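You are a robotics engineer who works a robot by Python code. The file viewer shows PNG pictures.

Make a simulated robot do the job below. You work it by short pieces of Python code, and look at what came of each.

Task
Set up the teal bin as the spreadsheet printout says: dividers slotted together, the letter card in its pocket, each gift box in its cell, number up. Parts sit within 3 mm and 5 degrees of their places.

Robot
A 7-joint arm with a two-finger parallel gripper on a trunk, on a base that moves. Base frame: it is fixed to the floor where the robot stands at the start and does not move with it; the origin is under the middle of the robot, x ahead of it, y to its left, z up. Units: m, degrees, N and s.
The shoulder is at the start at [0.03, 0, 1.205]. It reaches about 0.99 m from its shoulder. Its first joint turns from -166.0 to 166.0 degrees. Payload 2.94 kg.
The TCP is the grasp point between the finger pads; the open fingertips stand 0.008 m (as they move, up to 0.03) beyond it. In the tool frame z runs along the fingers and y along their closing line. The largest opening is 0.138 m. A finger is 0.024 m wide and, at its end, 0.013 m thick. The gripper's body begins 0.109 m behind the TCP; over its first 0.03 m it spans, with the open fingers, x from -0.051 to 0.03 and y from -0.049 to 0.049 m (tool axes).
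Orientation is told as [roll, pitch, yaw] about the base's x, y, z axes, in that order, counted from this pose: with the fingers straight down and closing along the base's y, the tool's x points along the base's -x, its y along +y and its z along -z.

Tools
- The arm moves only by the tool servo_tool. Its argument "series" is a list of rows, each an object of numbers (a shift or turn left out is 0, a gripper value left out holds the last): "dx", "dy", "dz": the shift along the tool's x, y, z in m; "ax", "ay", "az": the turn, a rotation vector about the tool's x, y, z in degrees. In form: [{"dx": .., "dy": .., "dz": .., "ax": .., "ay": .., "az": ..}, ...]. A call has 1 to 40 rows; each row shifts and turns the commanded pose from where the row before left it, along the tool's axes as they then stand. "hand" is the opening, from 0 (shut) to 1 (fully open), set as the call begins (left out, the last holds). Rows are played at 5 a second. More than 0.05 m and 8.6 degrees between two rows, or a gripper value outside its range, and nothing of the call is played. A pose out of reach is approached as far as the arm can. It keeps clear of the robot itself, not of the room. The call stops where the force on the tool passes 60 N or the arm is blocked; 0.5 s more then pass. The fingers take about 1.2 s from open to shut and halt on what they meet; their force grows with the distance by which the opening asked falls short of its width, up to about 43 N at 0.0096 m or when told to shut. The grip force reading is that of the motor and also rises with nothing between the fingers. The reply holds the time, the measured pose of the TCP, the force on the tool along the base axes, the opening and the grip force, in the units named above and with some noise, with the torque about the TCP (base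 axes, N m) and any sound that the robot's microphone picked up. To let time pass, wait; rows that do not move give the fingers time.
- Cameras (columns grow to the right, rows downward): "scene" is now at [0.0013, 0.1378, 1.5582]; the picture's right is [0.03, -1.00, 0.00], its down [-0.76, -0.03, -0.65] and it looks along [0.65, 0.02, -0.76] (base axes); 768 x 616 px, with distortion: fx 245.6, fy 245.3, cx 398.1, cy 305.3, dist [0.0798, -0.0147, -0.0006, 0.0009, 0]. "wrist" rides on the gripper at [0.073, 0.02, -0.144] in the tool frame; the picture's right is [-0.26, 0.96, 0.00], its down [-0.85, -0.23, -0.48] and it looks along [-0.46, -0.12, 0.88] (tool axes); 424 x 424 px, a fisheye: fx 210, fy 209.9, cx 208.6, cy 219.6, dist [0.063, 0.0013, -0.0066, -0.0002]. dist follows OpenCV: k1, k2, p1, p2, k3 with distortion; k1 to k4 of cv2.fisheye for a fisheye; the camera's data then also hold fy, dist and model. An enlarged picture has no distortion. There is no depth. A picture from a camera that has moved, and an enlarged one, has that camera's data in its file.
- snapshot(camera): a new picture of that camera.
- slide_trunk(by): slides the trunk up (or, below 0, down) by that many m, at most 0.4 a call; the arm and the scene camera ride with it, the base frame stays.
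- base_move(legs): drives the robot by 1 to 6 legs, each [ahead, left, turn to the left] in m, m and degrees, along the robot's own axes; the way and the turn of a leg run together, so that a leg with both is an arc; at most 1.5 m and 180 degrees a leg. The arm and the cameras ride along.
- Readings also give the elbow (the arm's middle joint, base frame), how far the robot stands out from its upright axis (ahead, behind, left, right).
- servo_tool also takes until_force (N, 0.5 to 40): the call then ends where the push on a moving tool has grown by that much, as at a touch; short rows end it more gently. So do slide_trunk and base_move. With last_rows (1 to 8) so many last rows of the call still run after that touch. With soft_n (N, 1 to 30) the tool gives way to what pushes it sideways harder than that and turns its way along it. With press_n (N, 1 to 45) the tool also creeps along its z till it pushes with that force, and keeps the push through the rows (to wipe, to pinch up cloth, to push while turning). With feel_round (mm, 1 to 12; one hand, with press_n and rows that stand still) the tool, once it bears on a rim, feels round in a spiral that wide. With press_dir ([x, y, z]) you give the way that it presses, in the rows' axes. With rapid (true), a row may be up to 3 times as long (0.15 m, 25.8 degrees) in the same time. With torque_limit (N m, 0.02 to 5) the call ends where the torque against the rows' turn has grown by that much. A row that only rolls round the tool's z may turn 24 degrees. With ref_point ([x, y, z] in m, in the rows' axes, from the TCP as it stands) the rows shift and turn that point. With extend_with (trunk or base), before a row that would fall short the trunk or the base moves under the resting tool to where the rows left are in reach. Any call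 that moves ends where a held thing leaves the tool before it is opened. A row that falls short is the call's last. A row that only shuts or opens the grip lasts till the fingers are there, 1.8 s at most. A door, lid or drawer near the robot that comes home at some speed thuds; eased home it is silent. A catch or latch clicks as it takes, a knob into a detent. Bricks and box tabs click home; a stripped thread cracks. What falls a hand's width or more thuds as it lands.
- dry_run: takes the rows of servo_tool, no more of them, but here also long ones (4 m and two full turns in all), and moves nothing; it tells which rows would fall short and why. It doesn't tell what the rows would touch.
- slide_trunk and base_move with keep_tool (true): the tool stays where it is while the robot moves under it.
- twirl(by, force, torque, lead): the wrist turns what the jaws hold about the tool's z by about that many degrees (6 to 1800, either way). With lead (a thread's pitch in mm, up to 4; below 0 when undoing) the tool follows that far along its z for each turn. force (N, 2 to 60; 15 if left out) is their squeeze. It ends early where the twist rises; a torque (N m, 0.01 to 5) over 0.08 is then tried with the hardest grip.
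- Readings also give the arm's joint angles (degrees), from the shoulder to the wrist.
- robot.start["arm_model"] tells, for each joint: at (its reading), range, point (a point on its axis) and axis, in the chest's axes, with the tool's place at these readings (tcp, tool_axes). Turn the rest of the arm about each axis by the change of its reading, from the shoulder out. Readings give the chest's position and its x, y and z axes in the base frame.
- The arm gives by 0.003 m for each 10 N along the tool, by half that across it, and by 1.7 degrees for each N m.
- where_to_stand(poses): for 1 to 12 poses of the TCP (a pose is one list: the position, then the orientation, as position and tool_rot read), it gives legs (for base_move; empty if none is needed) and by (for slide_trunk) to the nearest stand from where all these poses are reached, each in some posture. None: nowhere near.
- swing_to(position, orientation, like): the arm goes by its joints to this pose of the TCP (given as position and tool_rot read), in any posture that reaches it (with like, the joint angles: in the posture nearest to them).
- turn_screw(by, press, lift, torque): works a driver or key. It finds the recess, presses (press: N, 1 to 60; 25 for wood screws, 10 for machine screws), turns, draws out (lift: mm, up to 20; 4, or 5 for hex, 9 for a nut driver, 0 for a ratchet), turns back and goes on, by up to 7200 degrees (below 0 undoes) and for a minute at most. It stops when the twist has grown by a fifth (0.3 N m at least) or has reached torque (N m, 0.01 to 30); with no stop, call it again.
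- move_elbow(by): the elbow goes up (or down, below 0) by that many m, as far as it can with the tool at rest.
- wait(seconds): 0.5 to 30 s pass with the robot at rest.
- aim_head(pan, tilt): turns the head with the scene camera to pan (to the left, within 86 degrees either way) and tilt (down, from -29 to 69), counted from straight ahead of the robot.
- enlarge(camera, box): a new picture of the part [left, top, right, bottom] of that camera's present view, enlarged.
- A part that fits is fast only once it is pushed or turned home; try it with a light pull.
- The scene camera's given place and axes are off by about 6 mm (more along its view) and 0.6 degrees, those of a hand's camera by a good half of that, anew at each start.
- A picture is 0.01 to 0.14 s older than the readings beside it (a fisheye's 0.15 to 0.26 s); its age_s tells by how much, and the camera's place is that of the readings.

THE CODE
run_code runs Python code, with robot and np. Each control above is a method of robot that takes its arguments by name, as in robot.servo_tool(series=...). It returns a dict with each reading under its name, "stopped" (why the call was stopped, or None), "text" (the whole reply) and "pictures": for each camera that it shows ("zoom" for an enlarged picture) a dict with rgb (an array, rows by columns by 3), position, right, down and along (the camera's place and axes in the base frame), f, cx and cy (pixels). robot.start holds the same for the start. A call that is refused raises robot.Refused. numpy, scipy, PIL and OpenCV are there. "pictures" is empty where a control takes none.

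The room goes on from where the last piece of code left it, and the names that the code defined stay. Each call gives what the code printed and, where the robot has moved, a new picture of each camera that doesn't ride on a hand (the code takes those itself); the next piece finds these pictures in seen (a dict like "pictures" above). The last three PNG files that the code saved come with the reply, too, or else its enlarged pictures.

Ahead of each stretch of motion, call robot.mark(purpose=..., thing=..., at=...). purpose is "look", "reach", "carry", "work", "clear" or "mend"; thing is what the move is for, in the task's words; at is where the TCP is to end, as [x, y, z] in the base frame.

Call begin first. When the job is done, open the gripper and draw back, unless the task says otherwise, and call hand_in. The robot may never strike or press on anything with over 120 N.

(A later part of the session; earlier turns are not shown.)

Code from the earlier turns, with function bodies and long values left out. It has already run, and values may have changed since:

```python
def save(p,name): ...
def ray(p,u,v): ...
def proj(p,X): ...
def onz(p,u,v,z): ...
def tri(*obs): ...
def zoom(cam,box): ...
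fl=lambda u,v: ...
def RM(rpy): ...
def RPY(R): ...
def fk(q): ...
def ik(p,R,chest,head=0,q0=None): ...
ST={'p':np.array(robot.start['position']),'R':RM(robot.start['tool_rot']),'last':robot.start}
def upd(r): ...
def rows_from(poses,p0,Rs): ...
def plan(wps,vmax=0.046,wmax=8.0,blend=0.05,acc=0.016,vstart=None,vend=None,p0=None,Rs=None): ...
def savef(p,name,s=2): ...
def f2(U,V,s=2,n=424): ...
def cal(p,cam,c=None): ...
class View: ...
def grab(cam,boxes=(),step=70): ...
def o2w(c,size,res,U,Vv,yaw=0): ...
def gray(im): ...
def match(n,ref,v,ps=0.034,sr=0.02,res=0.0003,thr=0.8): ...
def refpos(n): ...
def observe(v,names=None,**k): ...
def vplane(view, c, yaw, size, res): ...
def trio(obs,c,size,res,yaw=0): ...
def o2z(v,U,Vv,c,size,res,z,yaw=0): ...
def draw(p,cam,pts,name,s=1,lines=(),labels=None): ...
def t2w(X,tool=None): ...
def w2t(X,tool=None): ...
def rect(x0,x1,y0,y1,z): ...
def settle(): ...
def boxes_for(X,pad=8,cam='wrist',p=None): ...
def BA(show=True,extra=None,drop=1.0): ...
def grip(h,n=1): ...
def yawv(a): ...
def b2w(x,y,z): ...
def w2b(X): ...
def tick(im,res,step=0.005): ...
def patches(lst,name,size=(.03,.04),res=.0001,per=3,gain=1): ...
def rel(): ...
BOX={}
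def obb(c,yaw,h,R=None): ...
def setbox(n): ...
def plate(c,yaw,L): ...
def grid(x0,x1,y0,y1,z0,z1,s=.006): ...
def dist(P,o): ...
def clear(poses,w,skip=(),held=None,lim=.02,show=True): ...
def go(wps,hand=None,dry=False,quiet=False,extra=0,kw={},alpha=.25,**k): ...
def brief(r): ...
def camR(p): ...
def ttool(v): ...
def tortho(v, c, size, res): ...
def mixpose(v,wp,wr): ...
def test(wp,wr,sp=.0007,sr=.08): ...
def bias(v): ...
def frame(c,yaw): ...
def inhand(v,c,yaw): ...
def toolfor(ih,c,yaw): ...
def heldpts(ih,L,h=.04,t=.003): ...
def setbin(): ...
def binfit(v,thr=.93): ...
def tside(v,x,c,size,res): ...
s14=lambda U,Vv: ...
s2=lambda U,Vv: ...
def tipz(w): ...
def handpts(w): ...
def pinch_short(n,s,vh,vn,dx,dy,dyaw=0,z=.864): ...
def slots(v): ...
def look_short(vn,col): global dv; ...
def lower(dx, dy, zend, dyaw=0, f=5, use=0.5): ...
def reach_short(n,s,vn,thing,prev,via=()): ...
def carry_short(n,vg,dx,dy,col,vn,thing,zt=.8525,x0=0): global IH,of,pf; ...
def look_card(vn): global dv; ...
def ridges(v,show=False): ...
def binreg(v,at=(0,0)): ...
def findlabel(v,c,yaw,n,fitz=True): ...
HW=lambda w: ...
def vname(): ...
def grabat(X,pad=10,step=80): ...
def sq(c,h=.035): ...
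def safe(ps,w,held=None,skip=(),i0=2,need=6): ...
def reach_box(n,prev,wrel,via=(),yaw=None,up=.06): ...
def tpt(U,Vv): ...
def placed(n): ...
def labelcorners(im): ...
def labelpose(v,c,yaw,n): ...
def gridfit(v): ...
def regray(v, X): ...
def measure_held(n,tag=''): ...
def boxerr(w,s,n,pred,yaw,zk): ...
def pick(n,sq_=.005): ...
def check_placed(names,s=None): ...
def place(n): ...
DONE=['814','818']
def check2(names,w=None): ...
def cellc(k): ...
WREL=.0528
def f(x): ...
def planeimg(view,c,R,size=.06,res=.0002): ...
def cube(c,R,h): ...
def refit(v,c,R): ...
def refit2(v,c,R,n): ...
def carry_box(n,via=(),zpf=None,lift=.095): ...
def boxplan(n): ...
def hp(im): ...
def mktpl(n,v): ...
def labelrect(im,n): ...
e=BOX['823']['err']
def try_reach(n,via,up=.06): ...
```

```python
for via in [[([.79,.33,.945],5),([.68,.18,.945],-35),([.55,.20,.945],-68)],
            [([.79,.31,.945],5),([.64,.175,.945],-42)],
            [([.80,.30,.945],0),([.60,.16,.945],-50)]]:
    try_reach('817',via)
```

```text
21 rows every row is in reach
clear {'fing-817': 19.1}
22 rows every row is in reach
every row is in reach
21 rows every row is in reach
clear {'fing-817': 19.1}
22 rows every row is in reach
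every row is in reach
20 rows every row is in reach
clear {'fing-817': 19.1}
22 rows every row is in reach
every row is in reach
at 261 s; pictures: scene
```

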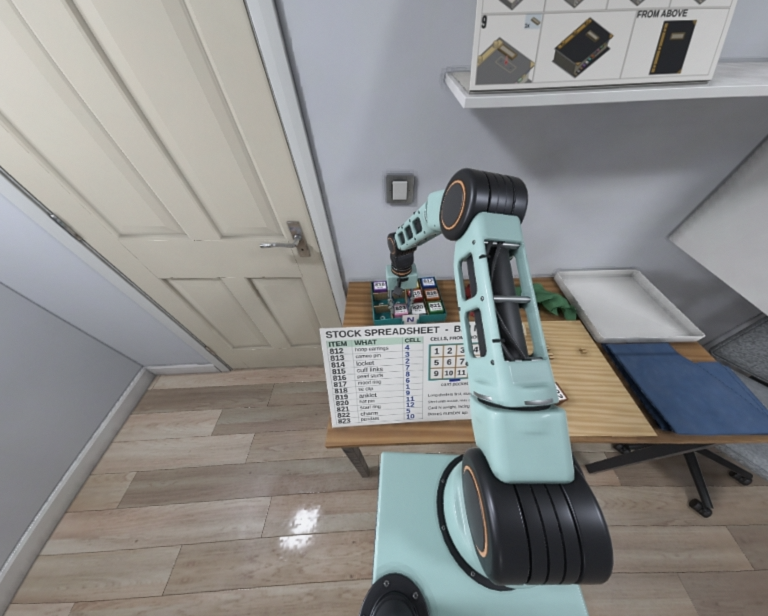

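```python
v=reach_box('817','gift box 823 in cell 10',WREL,via=[([.79,.31,.945],5),([.64,.175,.945],-42)]); check_placed(DONE)
```

```text
21 rows every row is in reach
clear {'fing-817': 19.1}
t 261.4 pos [0.8286, 0.5769, 0.8751] rot [-0.1, 0.0, 8.7] F [0.08, -0.42, 0.15] T [0.0, 0.03, -0.01] w 0.0533 g 0.0 stop 
t 266.1 pos [0.4836, 0.2546, 0.9095] rot [-0.2, -0.2, -78.2] F [0.13, 0.24, -0.26] T [0.02, 0.01, 0.01] w 0.0533 g 0.1 stop 
   err mm [0.7 0.4 1.7] deg [-0.24  0.16  0.1 ] rows 23
[36.8, 24.2, -3.3, 144.7, 5.5, 11.2, 33.1]
w75 label 817 match 0.97 aspect 36.2 offset mm [ 1.4  0.9 -1.1] yaw -0.25 bias [-0.1  0.8 -0.4]
  placed 814 cell 2 err mm [ 1.2 -0.4] yaw 0.1 q 0.97 36.4
  placed 818 cell 1 err mm [ 1.2 -1.5] yaw -0.4 q 0.96 36.4
  placed 813 cell 3 err mm [-1.   1.5] yaw -0.5 q 0.97 36.3
  placed 812 cell 4 err mm [ 2.2 -0.5] yaw -1.6 q 0.91 36.4
  placed 821 cell 12 err mm [0.1 0.3] yaw 0.3 q 0.94 36.3
  placed 816 cell 8 err mm [-0.6 -0.6] yaw 0.6 q 0.96 36.3
  placed 820 cell 11 err mm [ 0.7 -0.2] yaw 0.3 q 0.97 36.0
  placed 815 cell 7 err mm [ 1.2 -1.2] yaw 0.2 q 0.96 36.4
  placed 823 cell 10 err mm [-0.8 -0.5] yaw -0.3 q 0.97 36.2
  grid [0.1 0.6] 10 18
at 266 s; pictures: scene, a.png
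```

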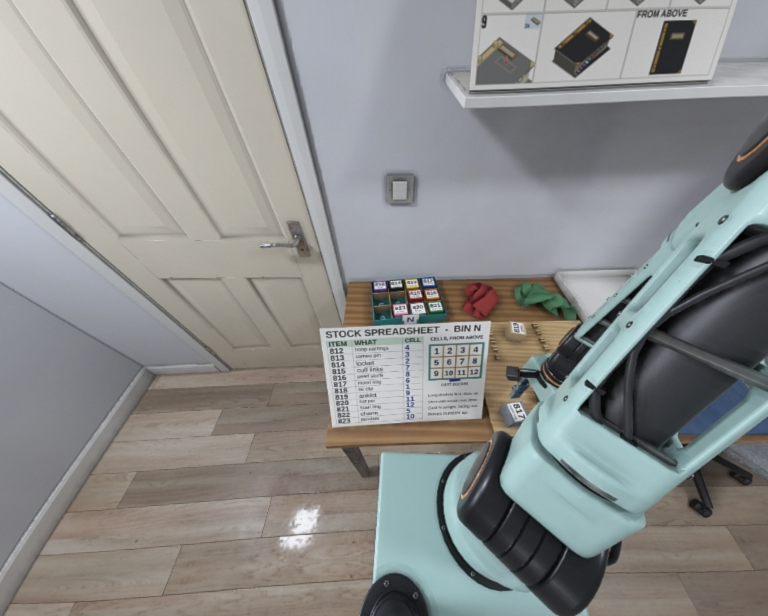

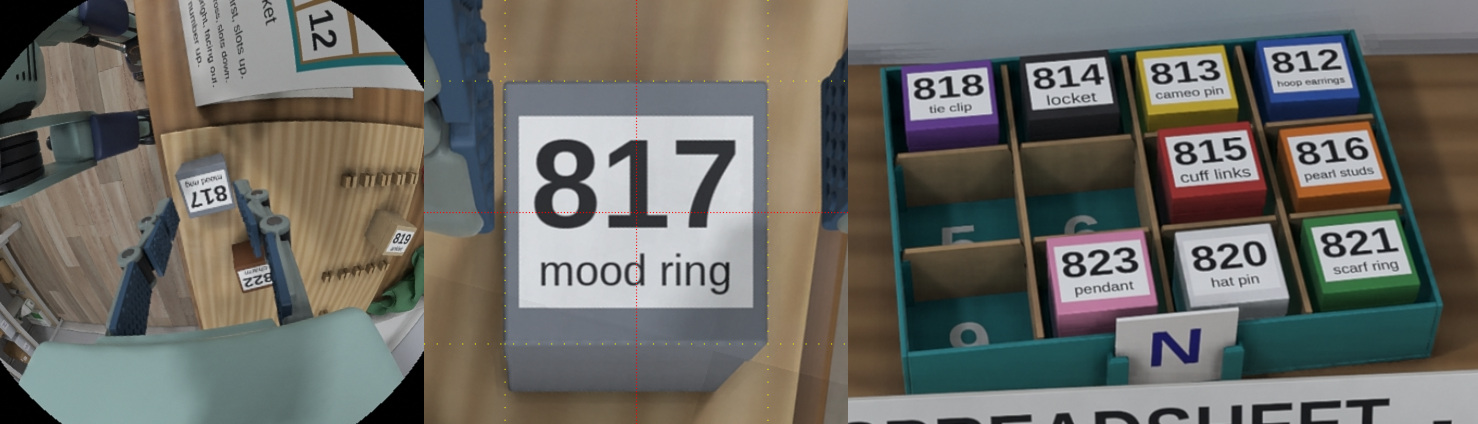

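```python
assert BOX['817']['seen'][2]>.85
pick('817'); carry_box('817',lift=.042,via=[([.545,.215,.962],-66),([.645,.175,.975],-42),([.79,.31,.975],5)])
```

```text
label ok True target [0.4839 0.2548 0.8782]
t 267.2 pos [0.4826, 0.255, 0.8795] rot [-0.2, -0.1, -78.2] F [0.6, -1.1, 0.3] T [-0.01, 0.01, 0.02] w 0.0665 g 0.0 stop 
   err mm [-1.3  0.2  1.3] deg [-0.14  0.18  0.35] rows 5
t 268.2 pos [0.4827, 0.255, 0.8798] rot [-0.2, -0.1, -78.7] F [0.25, 0.52, 0.31] T [0.0, -0.01, 0.0] w 0.0491 g 17.2 stop 
w76 in hand mm [-0.3  0.3 19.9] yaw 0.24 0.93 36.0 label z 0.8599
pf [0.8971 0.5876 0.874 ] [-0.26, -0.21, 8.82]
26 rows every row is in reach
clear {'held-s_left': 10.0, 'held-longN': 10.1, 'held-longF': 10.2, 'held-s_mid': 10.6, 'held-814p': 16.9}
t 274.1 pos [0.8961, 0.5857, 0.9235] rot [-0.1, -0.5, 8.7] F [-0.05, -0.01, -0.27] T [-0.01, 0.03, -0.01] w 0.0491 g 16.9 stop 
   err mm [-1.  -1.9  1.5] deg [ 0.2  -0.26 -0.12] rows 29
[-5.2, 61.2, 16.5, 62.3, -17.1, 58.3, 13.8]
w77 817 cell 6 ERR [ 0.9 -1.4] yaw -0.17 z 56.5 (size 56.4 known 57.3) ztri 56.0 miss 0.2 scene [-0.1 -1.5] q 0.78 (11, 12)
at 274 s; pictures: scene, c.png, a.png
```

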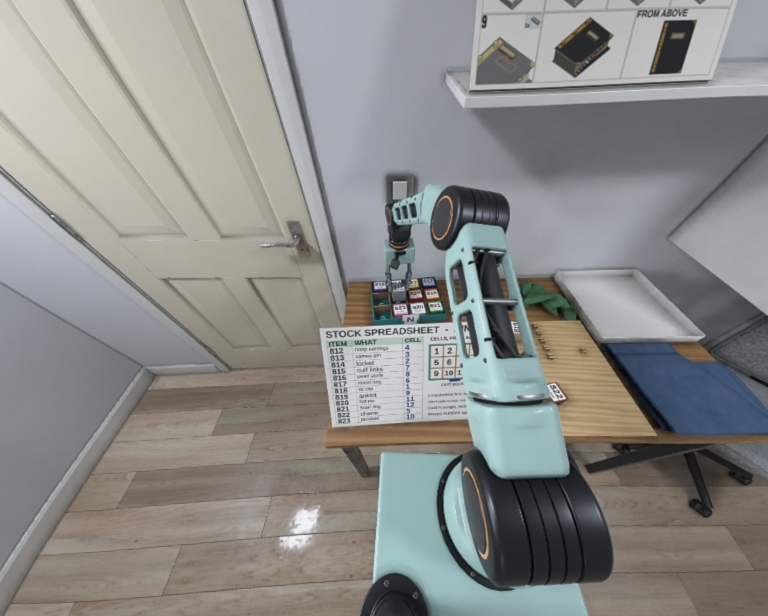

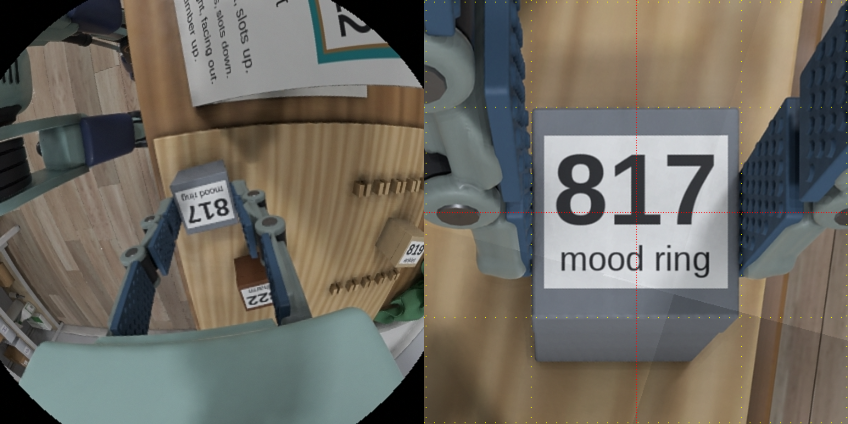

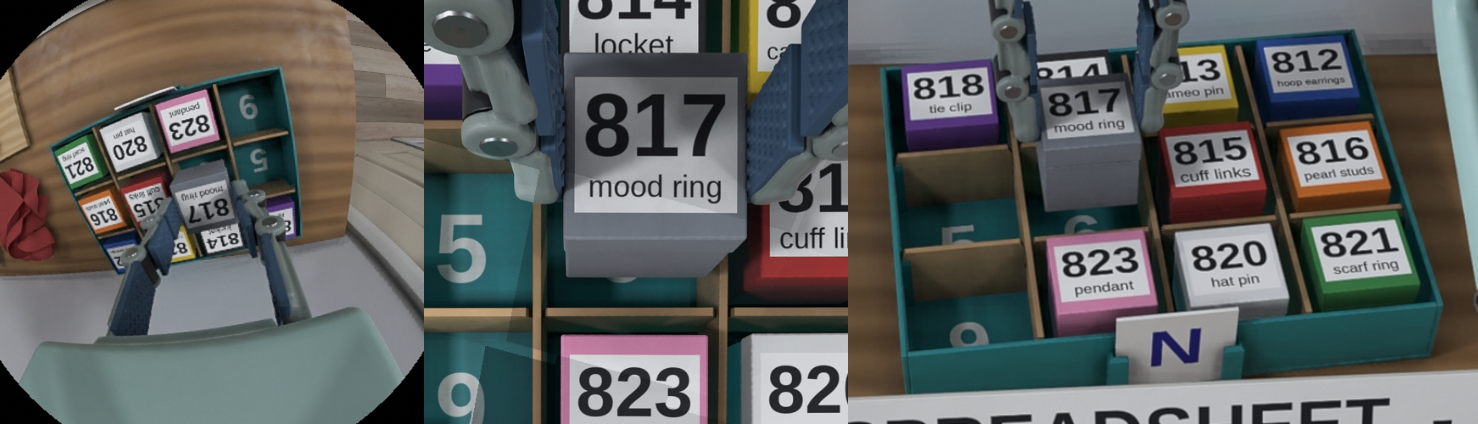

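```python
e=BOX['817']['err'];BOX['817']['err']=(np.array([.0004,-.0015]),e[1],e[2])
place('817')
```

```text
t 277.0 pos [0.8972, 0.5871, 0.8744] rot [-0.1, -0.5, 8.7] F [0.8, 0.4, 1.3] T [-0.03, -0.01, 0.01] w 0.0491 g 17.1 stop stopped in row 11: the force on the tool changed by as much as was ask
   err mm [ 1.5 -0.2  0. ] deg [ 0.15 -0.2  -0.18] rows 11
z above expected mm 0.4
w78 817 cell 6 ERR [ 1.7 -0.7] yaw -0.1 z 7.6 (size 8.2 known 7.8) ztri 7.3 miss 0.5 scene [ 1.4 -1.2] q 0.75 (13, 13)
at 277 s; pictures: scene, b.png
```

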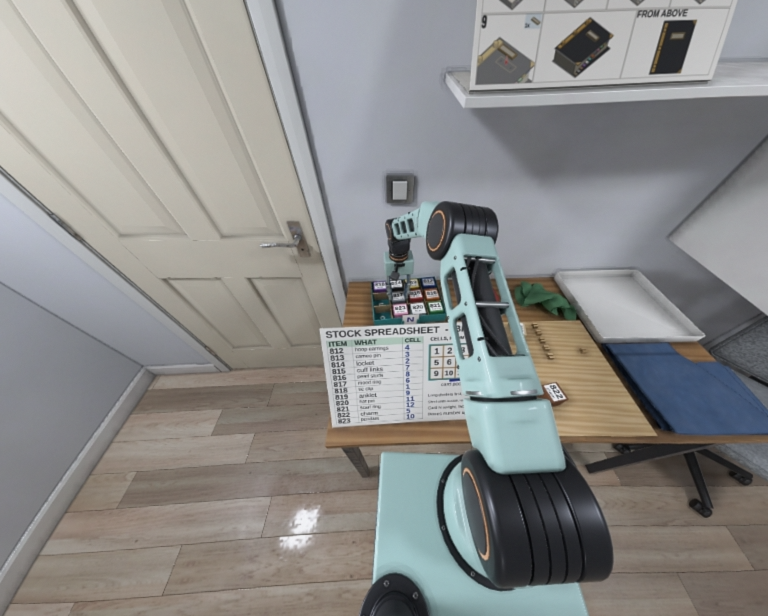

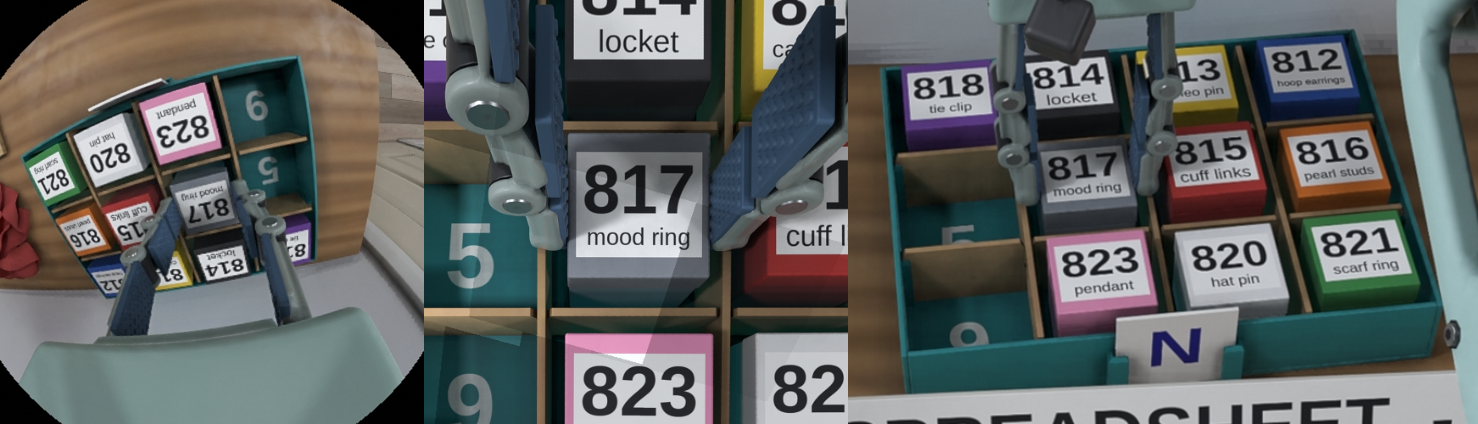

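```python
placed('817');DONE.append('817')
v=reach_box('819','gift box 817 in cell 6',WREL); check_placed(DONE)
```

```text
14 rows every row is in reach
clear {'fing-819': 19.1}
t 277.8 pos [0.8972, 0.5871, 0.8742] rot [0.0, 0.1, 8.7] F [0.13, 0.03, 0.06] T [-0.01, -0.02, -0.04] w 0.0531 g 0.0 stop 
t 281.1 pos [0.7581, 0.1764, 0.9128] rot [-0.1, 0.1, 80.8] F [0.0, -0.58, -0.22] T [0.02, -0.03, -0.01] w 0.0531 g 0.0 stop 
   err mm [0.2 0.3 0.6] deg [-0.11 -0.08  0.09] rows 16
[48.5, 52.4, 30.6, 89.3, -33.3, 47.5, -85.5]
w79 label 819 match 0.96 aspect 36.0 offset mm [-1.  -1.5 -0.3] yaw -0.02 bias [-0.8 -0.3  0.8]
  placed 814 cell 2 err mm [ 0.8 -0.4] yaw 0.1 q 0.96 36.4
  placed 818 cell 1 err mm [ 0.8 -1.6] yaw -0.3 q 0.96 36.4
  placed 813 cell 3 err mm [-1.4  1.4] yaw -0.5 q 0.96 36.3
  placed 812 cell 4 err mm [ 1.9 -0.5] yaw -1.6 q 0.91 36.4
  placed 821 cell 12 err mm [-0.3  0.2] yaw 0.3 q 0.93 36.3
  placed 816 cell 8 err mm [-1.  -0.7] yaw 0.6 q 0.96 36.3
  placed 820 cell 11 err mm [ 0.3 -0.3] yaw 0.3 q 0.97 36.0
  placed 815 cell 7 err mm [ 0.8 -1.3] yaw 0.3 q 0.96 36.4
  placed 823 cell 10 err mm [-1.2 -0.6] yaw -0.3 q 0.97 36.2
  placed 817 cell 6 err mm [ 1.3 -1.2] yaw -0.2 q 0.96 36.2
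  grid [0.5 0.7] 12 18
at 281 s; pictures: scene, a.png
```

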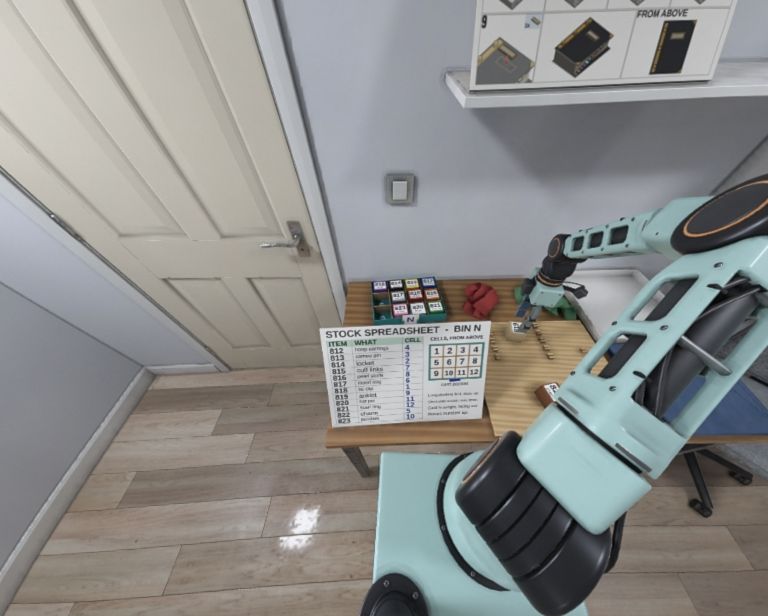

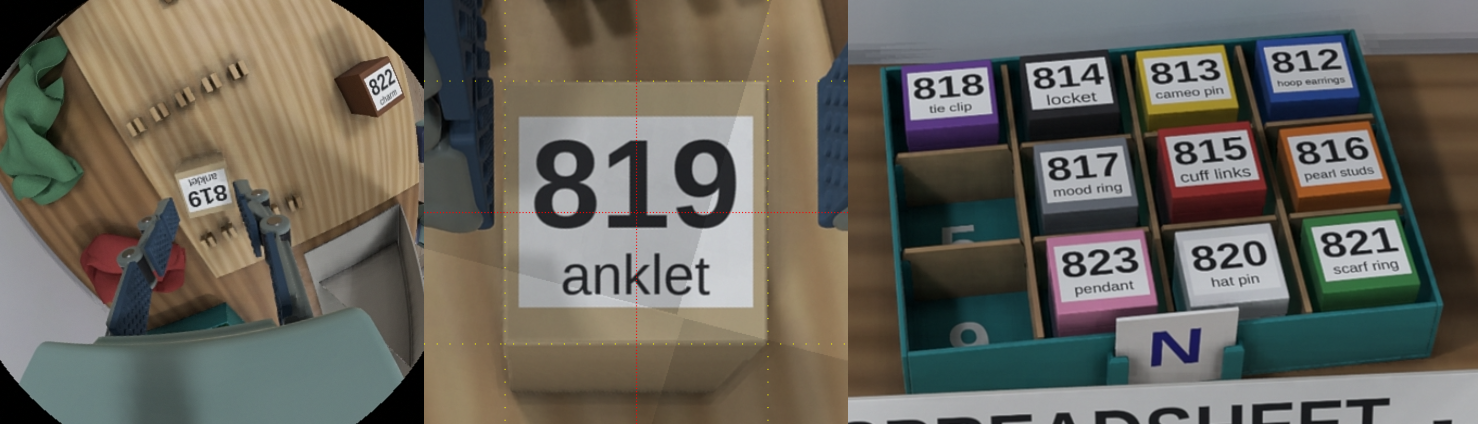

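```python
assert BOX['819']['seen'][2]>.85
pick('819'); carry_box('819')
```

```text
label ok True target [0.7572 0.1751 0.8806]
t 282.4 pos [0.7571, 0.1762, 0.8812] rot [-0.1, 0.1, 80.8] F [-0.4, 0.3, 0.1] T [0.01, 0.03, 0.04] w 0.0662 g 0.1 stop 
   err mm [-0.1  1.1  0.6] deg [-0.11 -0.08  0.1 ] rows 5
t 283.4 pos [0.757, 0.1761, 0.8812] rot [-0.1, 0.1, 80.8] F [-0.15, -0.12, 0.03] T [0.01, 0.0, 0.0] w 0.0491 g 17.3 stop 
w80 in hand mm [ 1.5  0.3 17.6] yaw -0.17 0.93 36.2 label z 0.8648
pf [0.8222 0.6436 0.8754] [-0.08, 0.11, 9.24]
20 rows every row is in reach
clear {'held-binN': 8.9, 'held-binL': 9.8, 'held-longN': 10.1, 'held-s_left': 10.2, 'held-823p': 17.3}
t 288.1 pos [0.8241, 0.643, 0.9229] rot [-0.1, 0.2, 9.3] F [0.67, 0.2, -0.11] T [-0.02, -0.02, -0.02] w 0.0491 g 17.1 stop 
   err mm [ 1.9 -0.6 -0.5] deg [-0.03  0.09  0.06] rows 23
[-10.3, 53.2, 16.5, 78.7, -17.1, 50.8, 22.2]
w81 819 cell 9 ERR [ 1.6 -0.8] yaw 0.35 z 58.7 (size 57.8 known 59.7) ztri 58.2 miss 0.0 scene [ 0.5 -0.8] q 0.85 (11, 11)
at 288 s; pictures: scene, c.png, a.png
```

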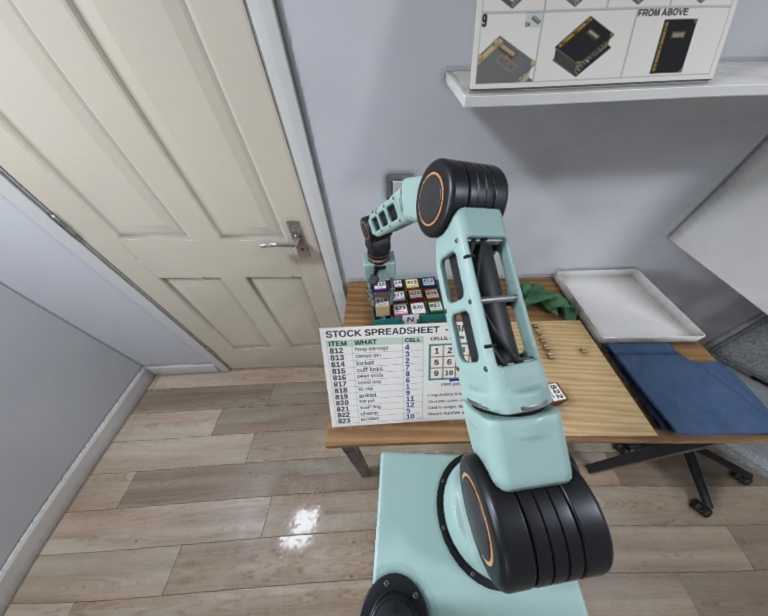

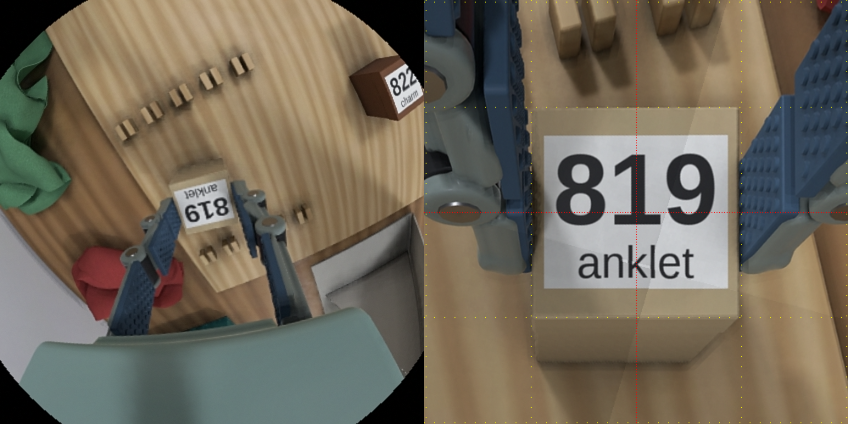

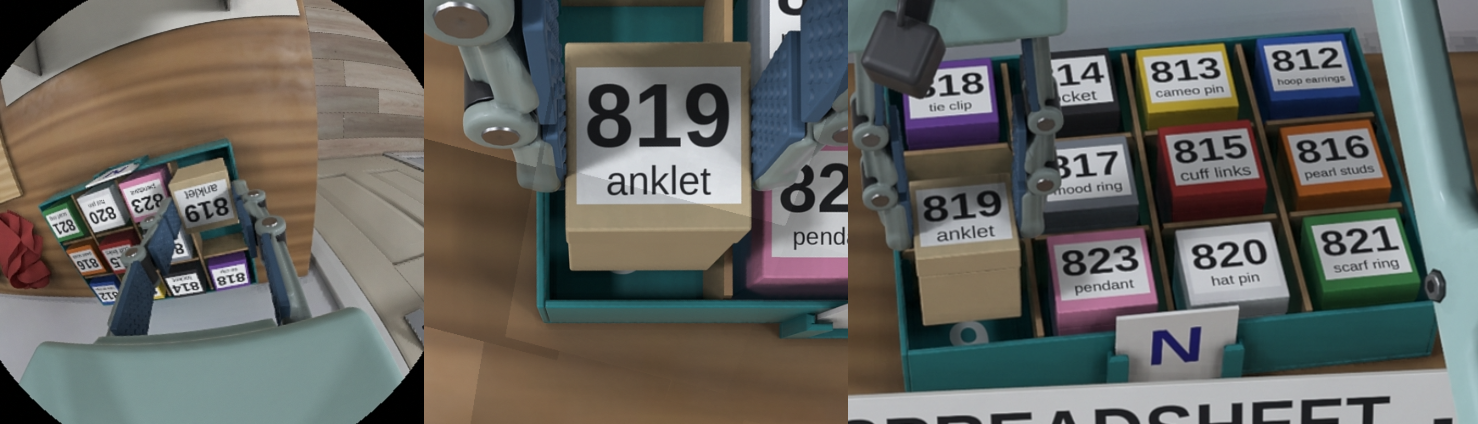

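```python
e=BOX['819']['err'];BOX['819']['err']=(np.array([.0011,-.0011]),e[1],e[2])
place('819')
```

```text
t 291.0 pos [0.8227, 0.6447, 0.8765] rot [0.1, 0.2, 8.8] F [0.6, -1.1, 0.6] T [0.0, -0.01, -0.04] w 0.0491 g 17.3 stop stopped in row 11: the force on the tool changed by as much as was ask
   err mm [0.3 0.8 0. ] deg [ 0.17  0.1  -0.28] rows 11
z above expected mm 1.1
w82 819 cell 9 ERR [-0.1  0.5] yaw 0.17 z 13.6 (size 13.6 known 13.3) ztri 13.9 miss 0.2 scene [0.3 0.3] q 0.9 (11, 10)
at 291 s; pictures: scene, b.png
```

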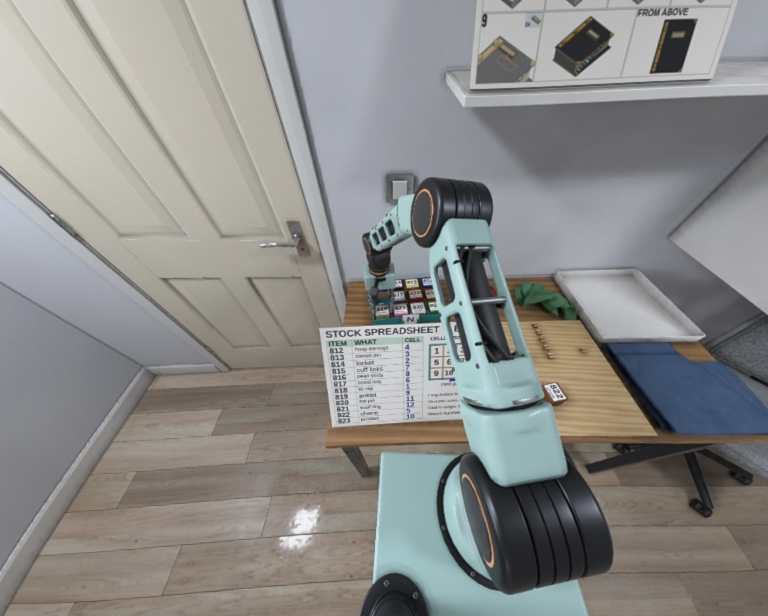

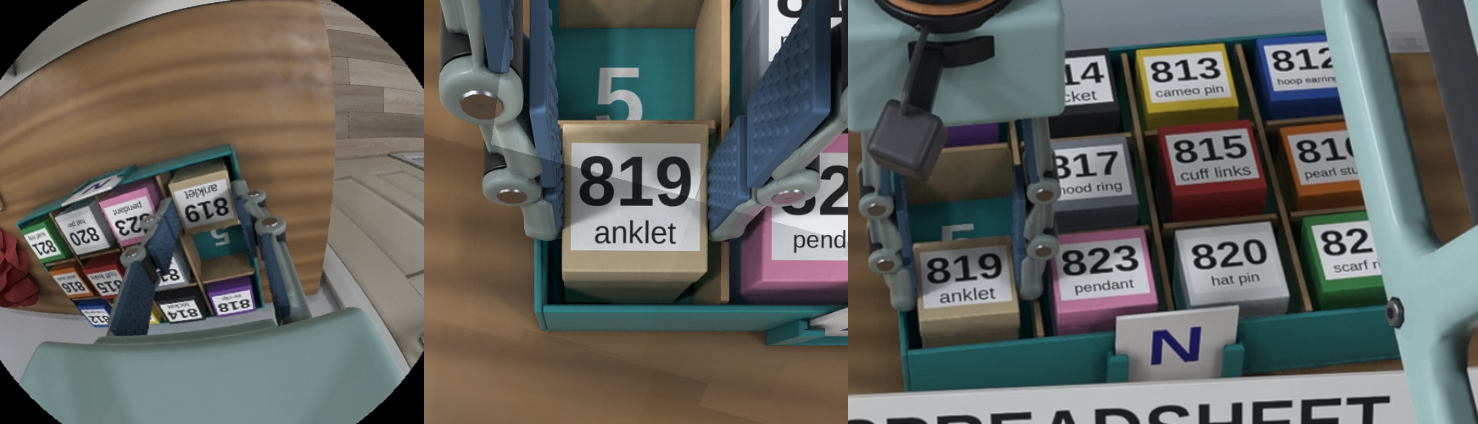

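```python
placed('819');DONE.append('819')
v=reach_box('822','gift box 819 in cell 9',WREL,via=[([.79,.30,.945],-5)]); check_placed(DONE)
```

```text
21 rows every row is in reach
clear {'fing-822': 19.1, 'body-sheet': 20.3}
t 291.6 pos [0.8226, 0.6446, 0.8765] rot [0.1, 0.2, 8.8] F [0.42, 0.18, 0.11] T [0.0, 0.0, 0.02] w 0.0532 g 0.0 stop 
t 296.3 pos [0.5413, 0.1372, 0.9105] rot [0.0, -0.1, -75.0] F [-0.09, 0.0, -0.04] T [0.01, -0.02, 0.02] w 0.0532 g 0.0 stop 
   err mm [-0.1 -0.5  0.7] deg [-0.1  -0.03  0.07] rows 23
[44.1, 33.2, -4.1, 122.2, 5.1, 24.6, 22.9]
w83 label 822 match 0.97 aspect 36.2 offset mm [0.1 1.2 0.3] yaw -0.1 bias [ 0.2  1.4 -0. ]
  placed 814 cell 2 err mm [ 0.7 -0.4] yaw 0.1 q 0.97 36.5
  placed 818 cell 1 err mm [ 0.8 -1.6] yaw -0.3 q 0.96 36.4
  placed 813 cell 3 err mm [-1.5  1.4] yaw -0.6 q 0.96 36.3
  placed 812 cell 4 err mm [ 1.7 -0.6] yaw -1.6 q 0.91 36.4
  placed 821 cell 12 err mm [-0.4  0.2] yaw 0.2 q 0.94 36.3
  placed 816 cell 8 err mm [-1.1 -0.7] yaw 0.6 q 0.96 36.3
  placed 820 cell 11 err mm [ 0.2 -0.3] yaw 0.2 q 0.97 36.0
  placed 815 cell 7 err mm [ 0.7 -1.3] yaw 0.3 q 0.96 36.3
  placed 823 cell 10 err mm [-1.4 -0.6] yaw -0.3 q 0.97 36.2
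  placed 817 cell 6 err mm [ 1.2 -1.2] yaw -0.1 q 0.96 36.2
  placed 819 cell 9 err mm [1.4 0.2] yaw -0.3 q 0.98 36.2
  grid [0.6 0.7] 8 18
at 296 s; pictures: scene, a.png
```

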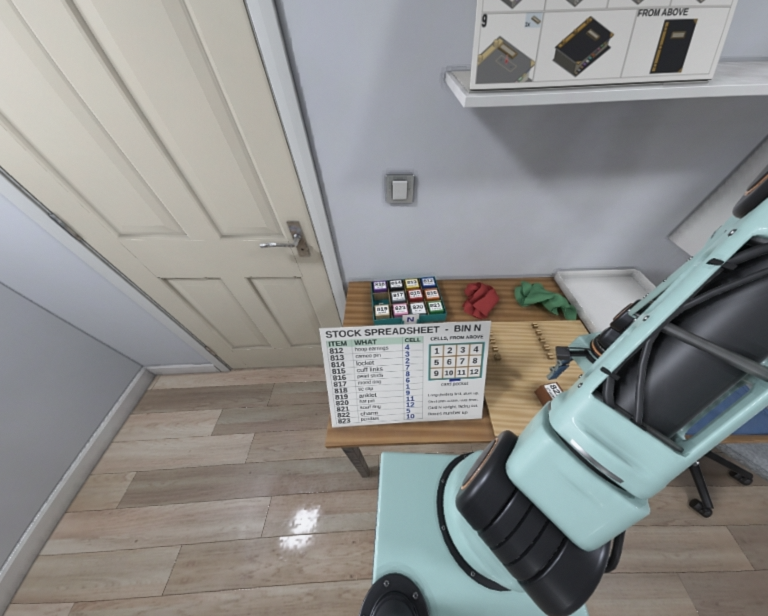

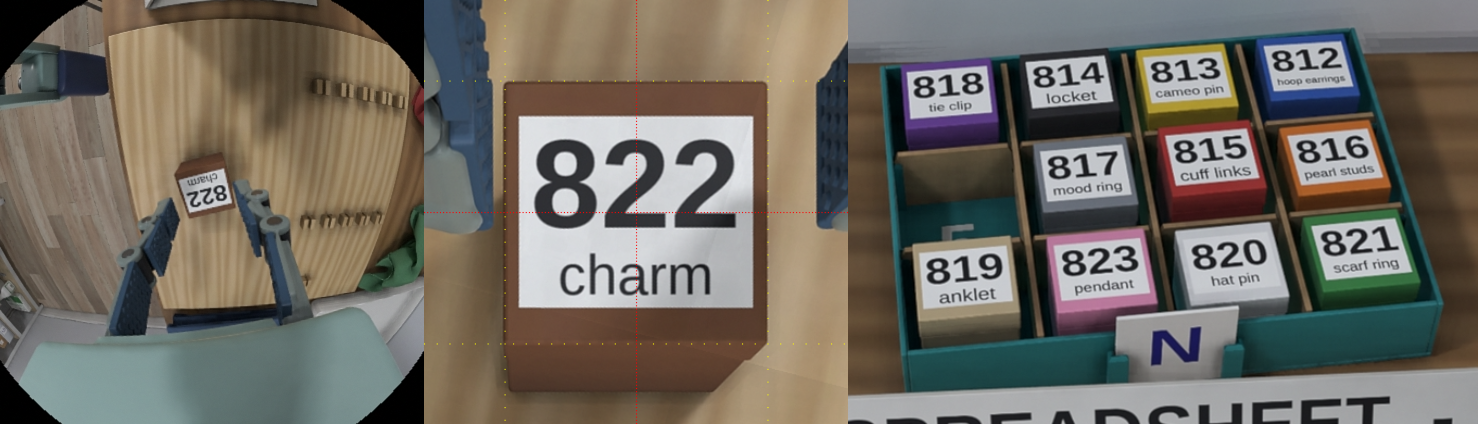

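```python
assert BOX['822']['seen'][2]>.85
pick('822'); carry_box('822',via=[([.80,.26,.975],-15)])
```

```text
label ok True target [0.5415 0.1386 0.881 ]
t 297.5 pos [0.5403, 0.1376, 0.8817] rot [-0.1, -0.1, -75.0] F [0.6, 0.1, -0.1] T [-0.01, -0.03, 0.05] w 0.0664 g 0.1 stop 
   err mm [-1.2 -1.   0.7] deg [-0.12  0.07  0.17] rows 5
t 298.5 pos [0.5401, 0.1376, 0.8817] rot [0.0, -0.1, -75.0] F [0.03, 0.15, 0.21] T [-0.03, -0.01, -0.01] w 0.0494 g 16.8 stop 
w84 in hand mm [ 0.6  0.3 19.2] yaw 0.07 0.94 36.2 label z 0.8624
pf [0.8874 0.654  0.8759] [0.0, -0.27, 8.99]
26 rows every row is in reach
clear {'held-longN': 10.5, 'held-longF': 10.6, 'held-binL': 10.6, 'held-s_left': 11.1, 'held-818p': 16.9}
t 304.4 pos [0.8892, 0.6538, 0.9235] rot [0.2, -0.3, 8.9] F [-0.05, 0.05, -0.49] T [0.0, 0.0, 0.01] w 0.0494 g 17.7 stop 
   err mm [ 1.8 -0.2 -0.4] deg [ 0.2   0.   -0.09] rows 29
[-12.2, 63.0, 14.9, 57.9, -15.1, 60.4, 17.8]
w85 822 cell 5 ERR [ 1.9 -0.4] yaw 0.13 z 56.6 (size 56.1 known 57.4) ztri 56.1 miss 0.0 scene [ 0.8 -0.5] q 0.85 (12, 14)
at 304 s; pictures: scene, c.png, a.png
```

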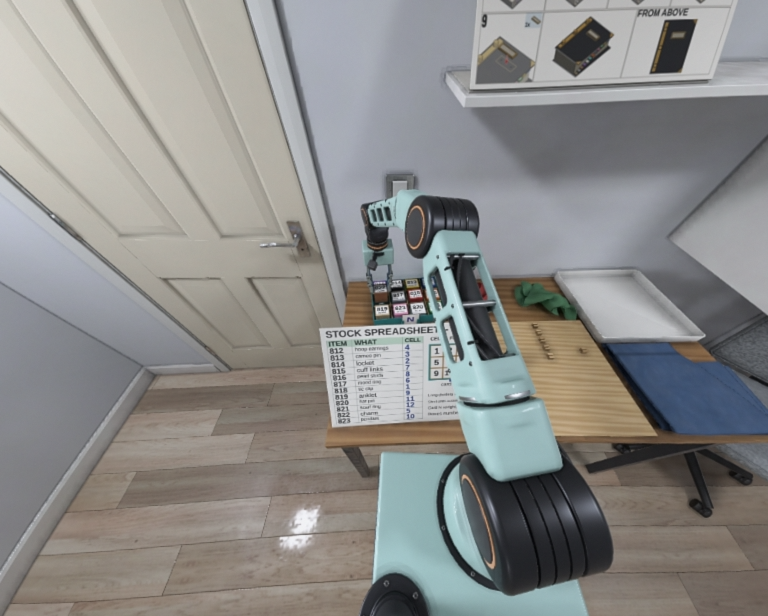

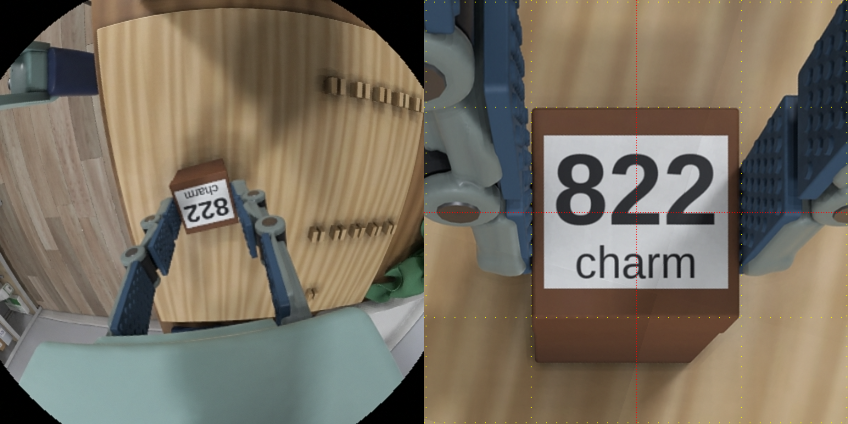

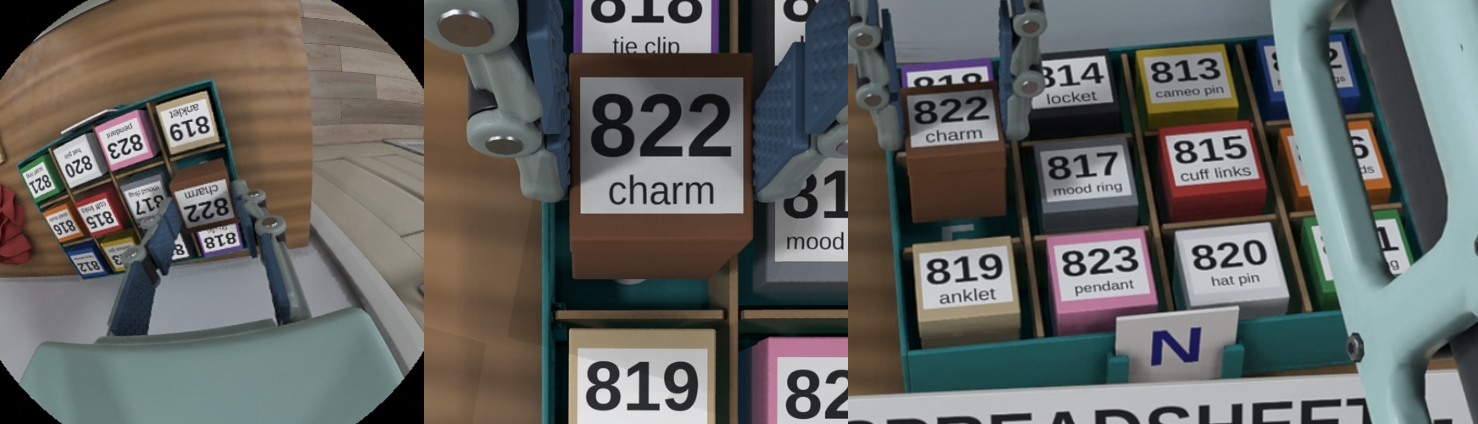

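```python
e=BOX['822']['err'];BOX['822']['err']=(np.array([.0014,-.0007]),e[1],e[2])
place('822')
for n in ['818','819','823']:
    try: check2([n])
    except Exception as e: print(n,e)
```

```text
t 307.3 pos [0.889, 0.6535, 0.8761] rot [0.2, -0.3, 8.9] F [1.1, -0.1, 0.6] T [-0.05, 0.02, 0.03] w 0.0494 g 16.6 stop stopped in row 11: the force on the tool changed by as much as was ask
   err mm [ 1.7 -0.7  0. ] deg [ 0.15  0.   -0.  ] rows 11
z above expected mm 0.2
w86 822 cell 5 ERR [ 2.  -1.2] yaw 0.22 z 9.5 (size 10.7 known 9.8) ztri 8.9 miss 0.1 scene [ 1.4 -1.3] q 0.85 (11, 13)
w86 818 cell 1 ERR [ 2.8 -1.5] yaw -0.17 z 7.5 (size 10.4 known 9.2) ztri 5.3 miss 0.1 scene [ 0.7 -1.6] q 0.99 (11, 13)
w86 819 cell 9 ERR [1.6 0.1] yaw -0.09 z 11.8 (size 12.2 known 11.9) ztri 11.6 miss 0.1 scene [1.4 0.2] q 0.98 (11, 13)
w86 823 cell 10 ERR [-1.2 -0.9] yaw 0.02 z 11.7 (size 12.3 known 11.6) ztri 11.6 miss 0.4 scene [-1.4 -0.6] q 0.99 (11, 13)
at 307 s; pictures: scene, b.png
```

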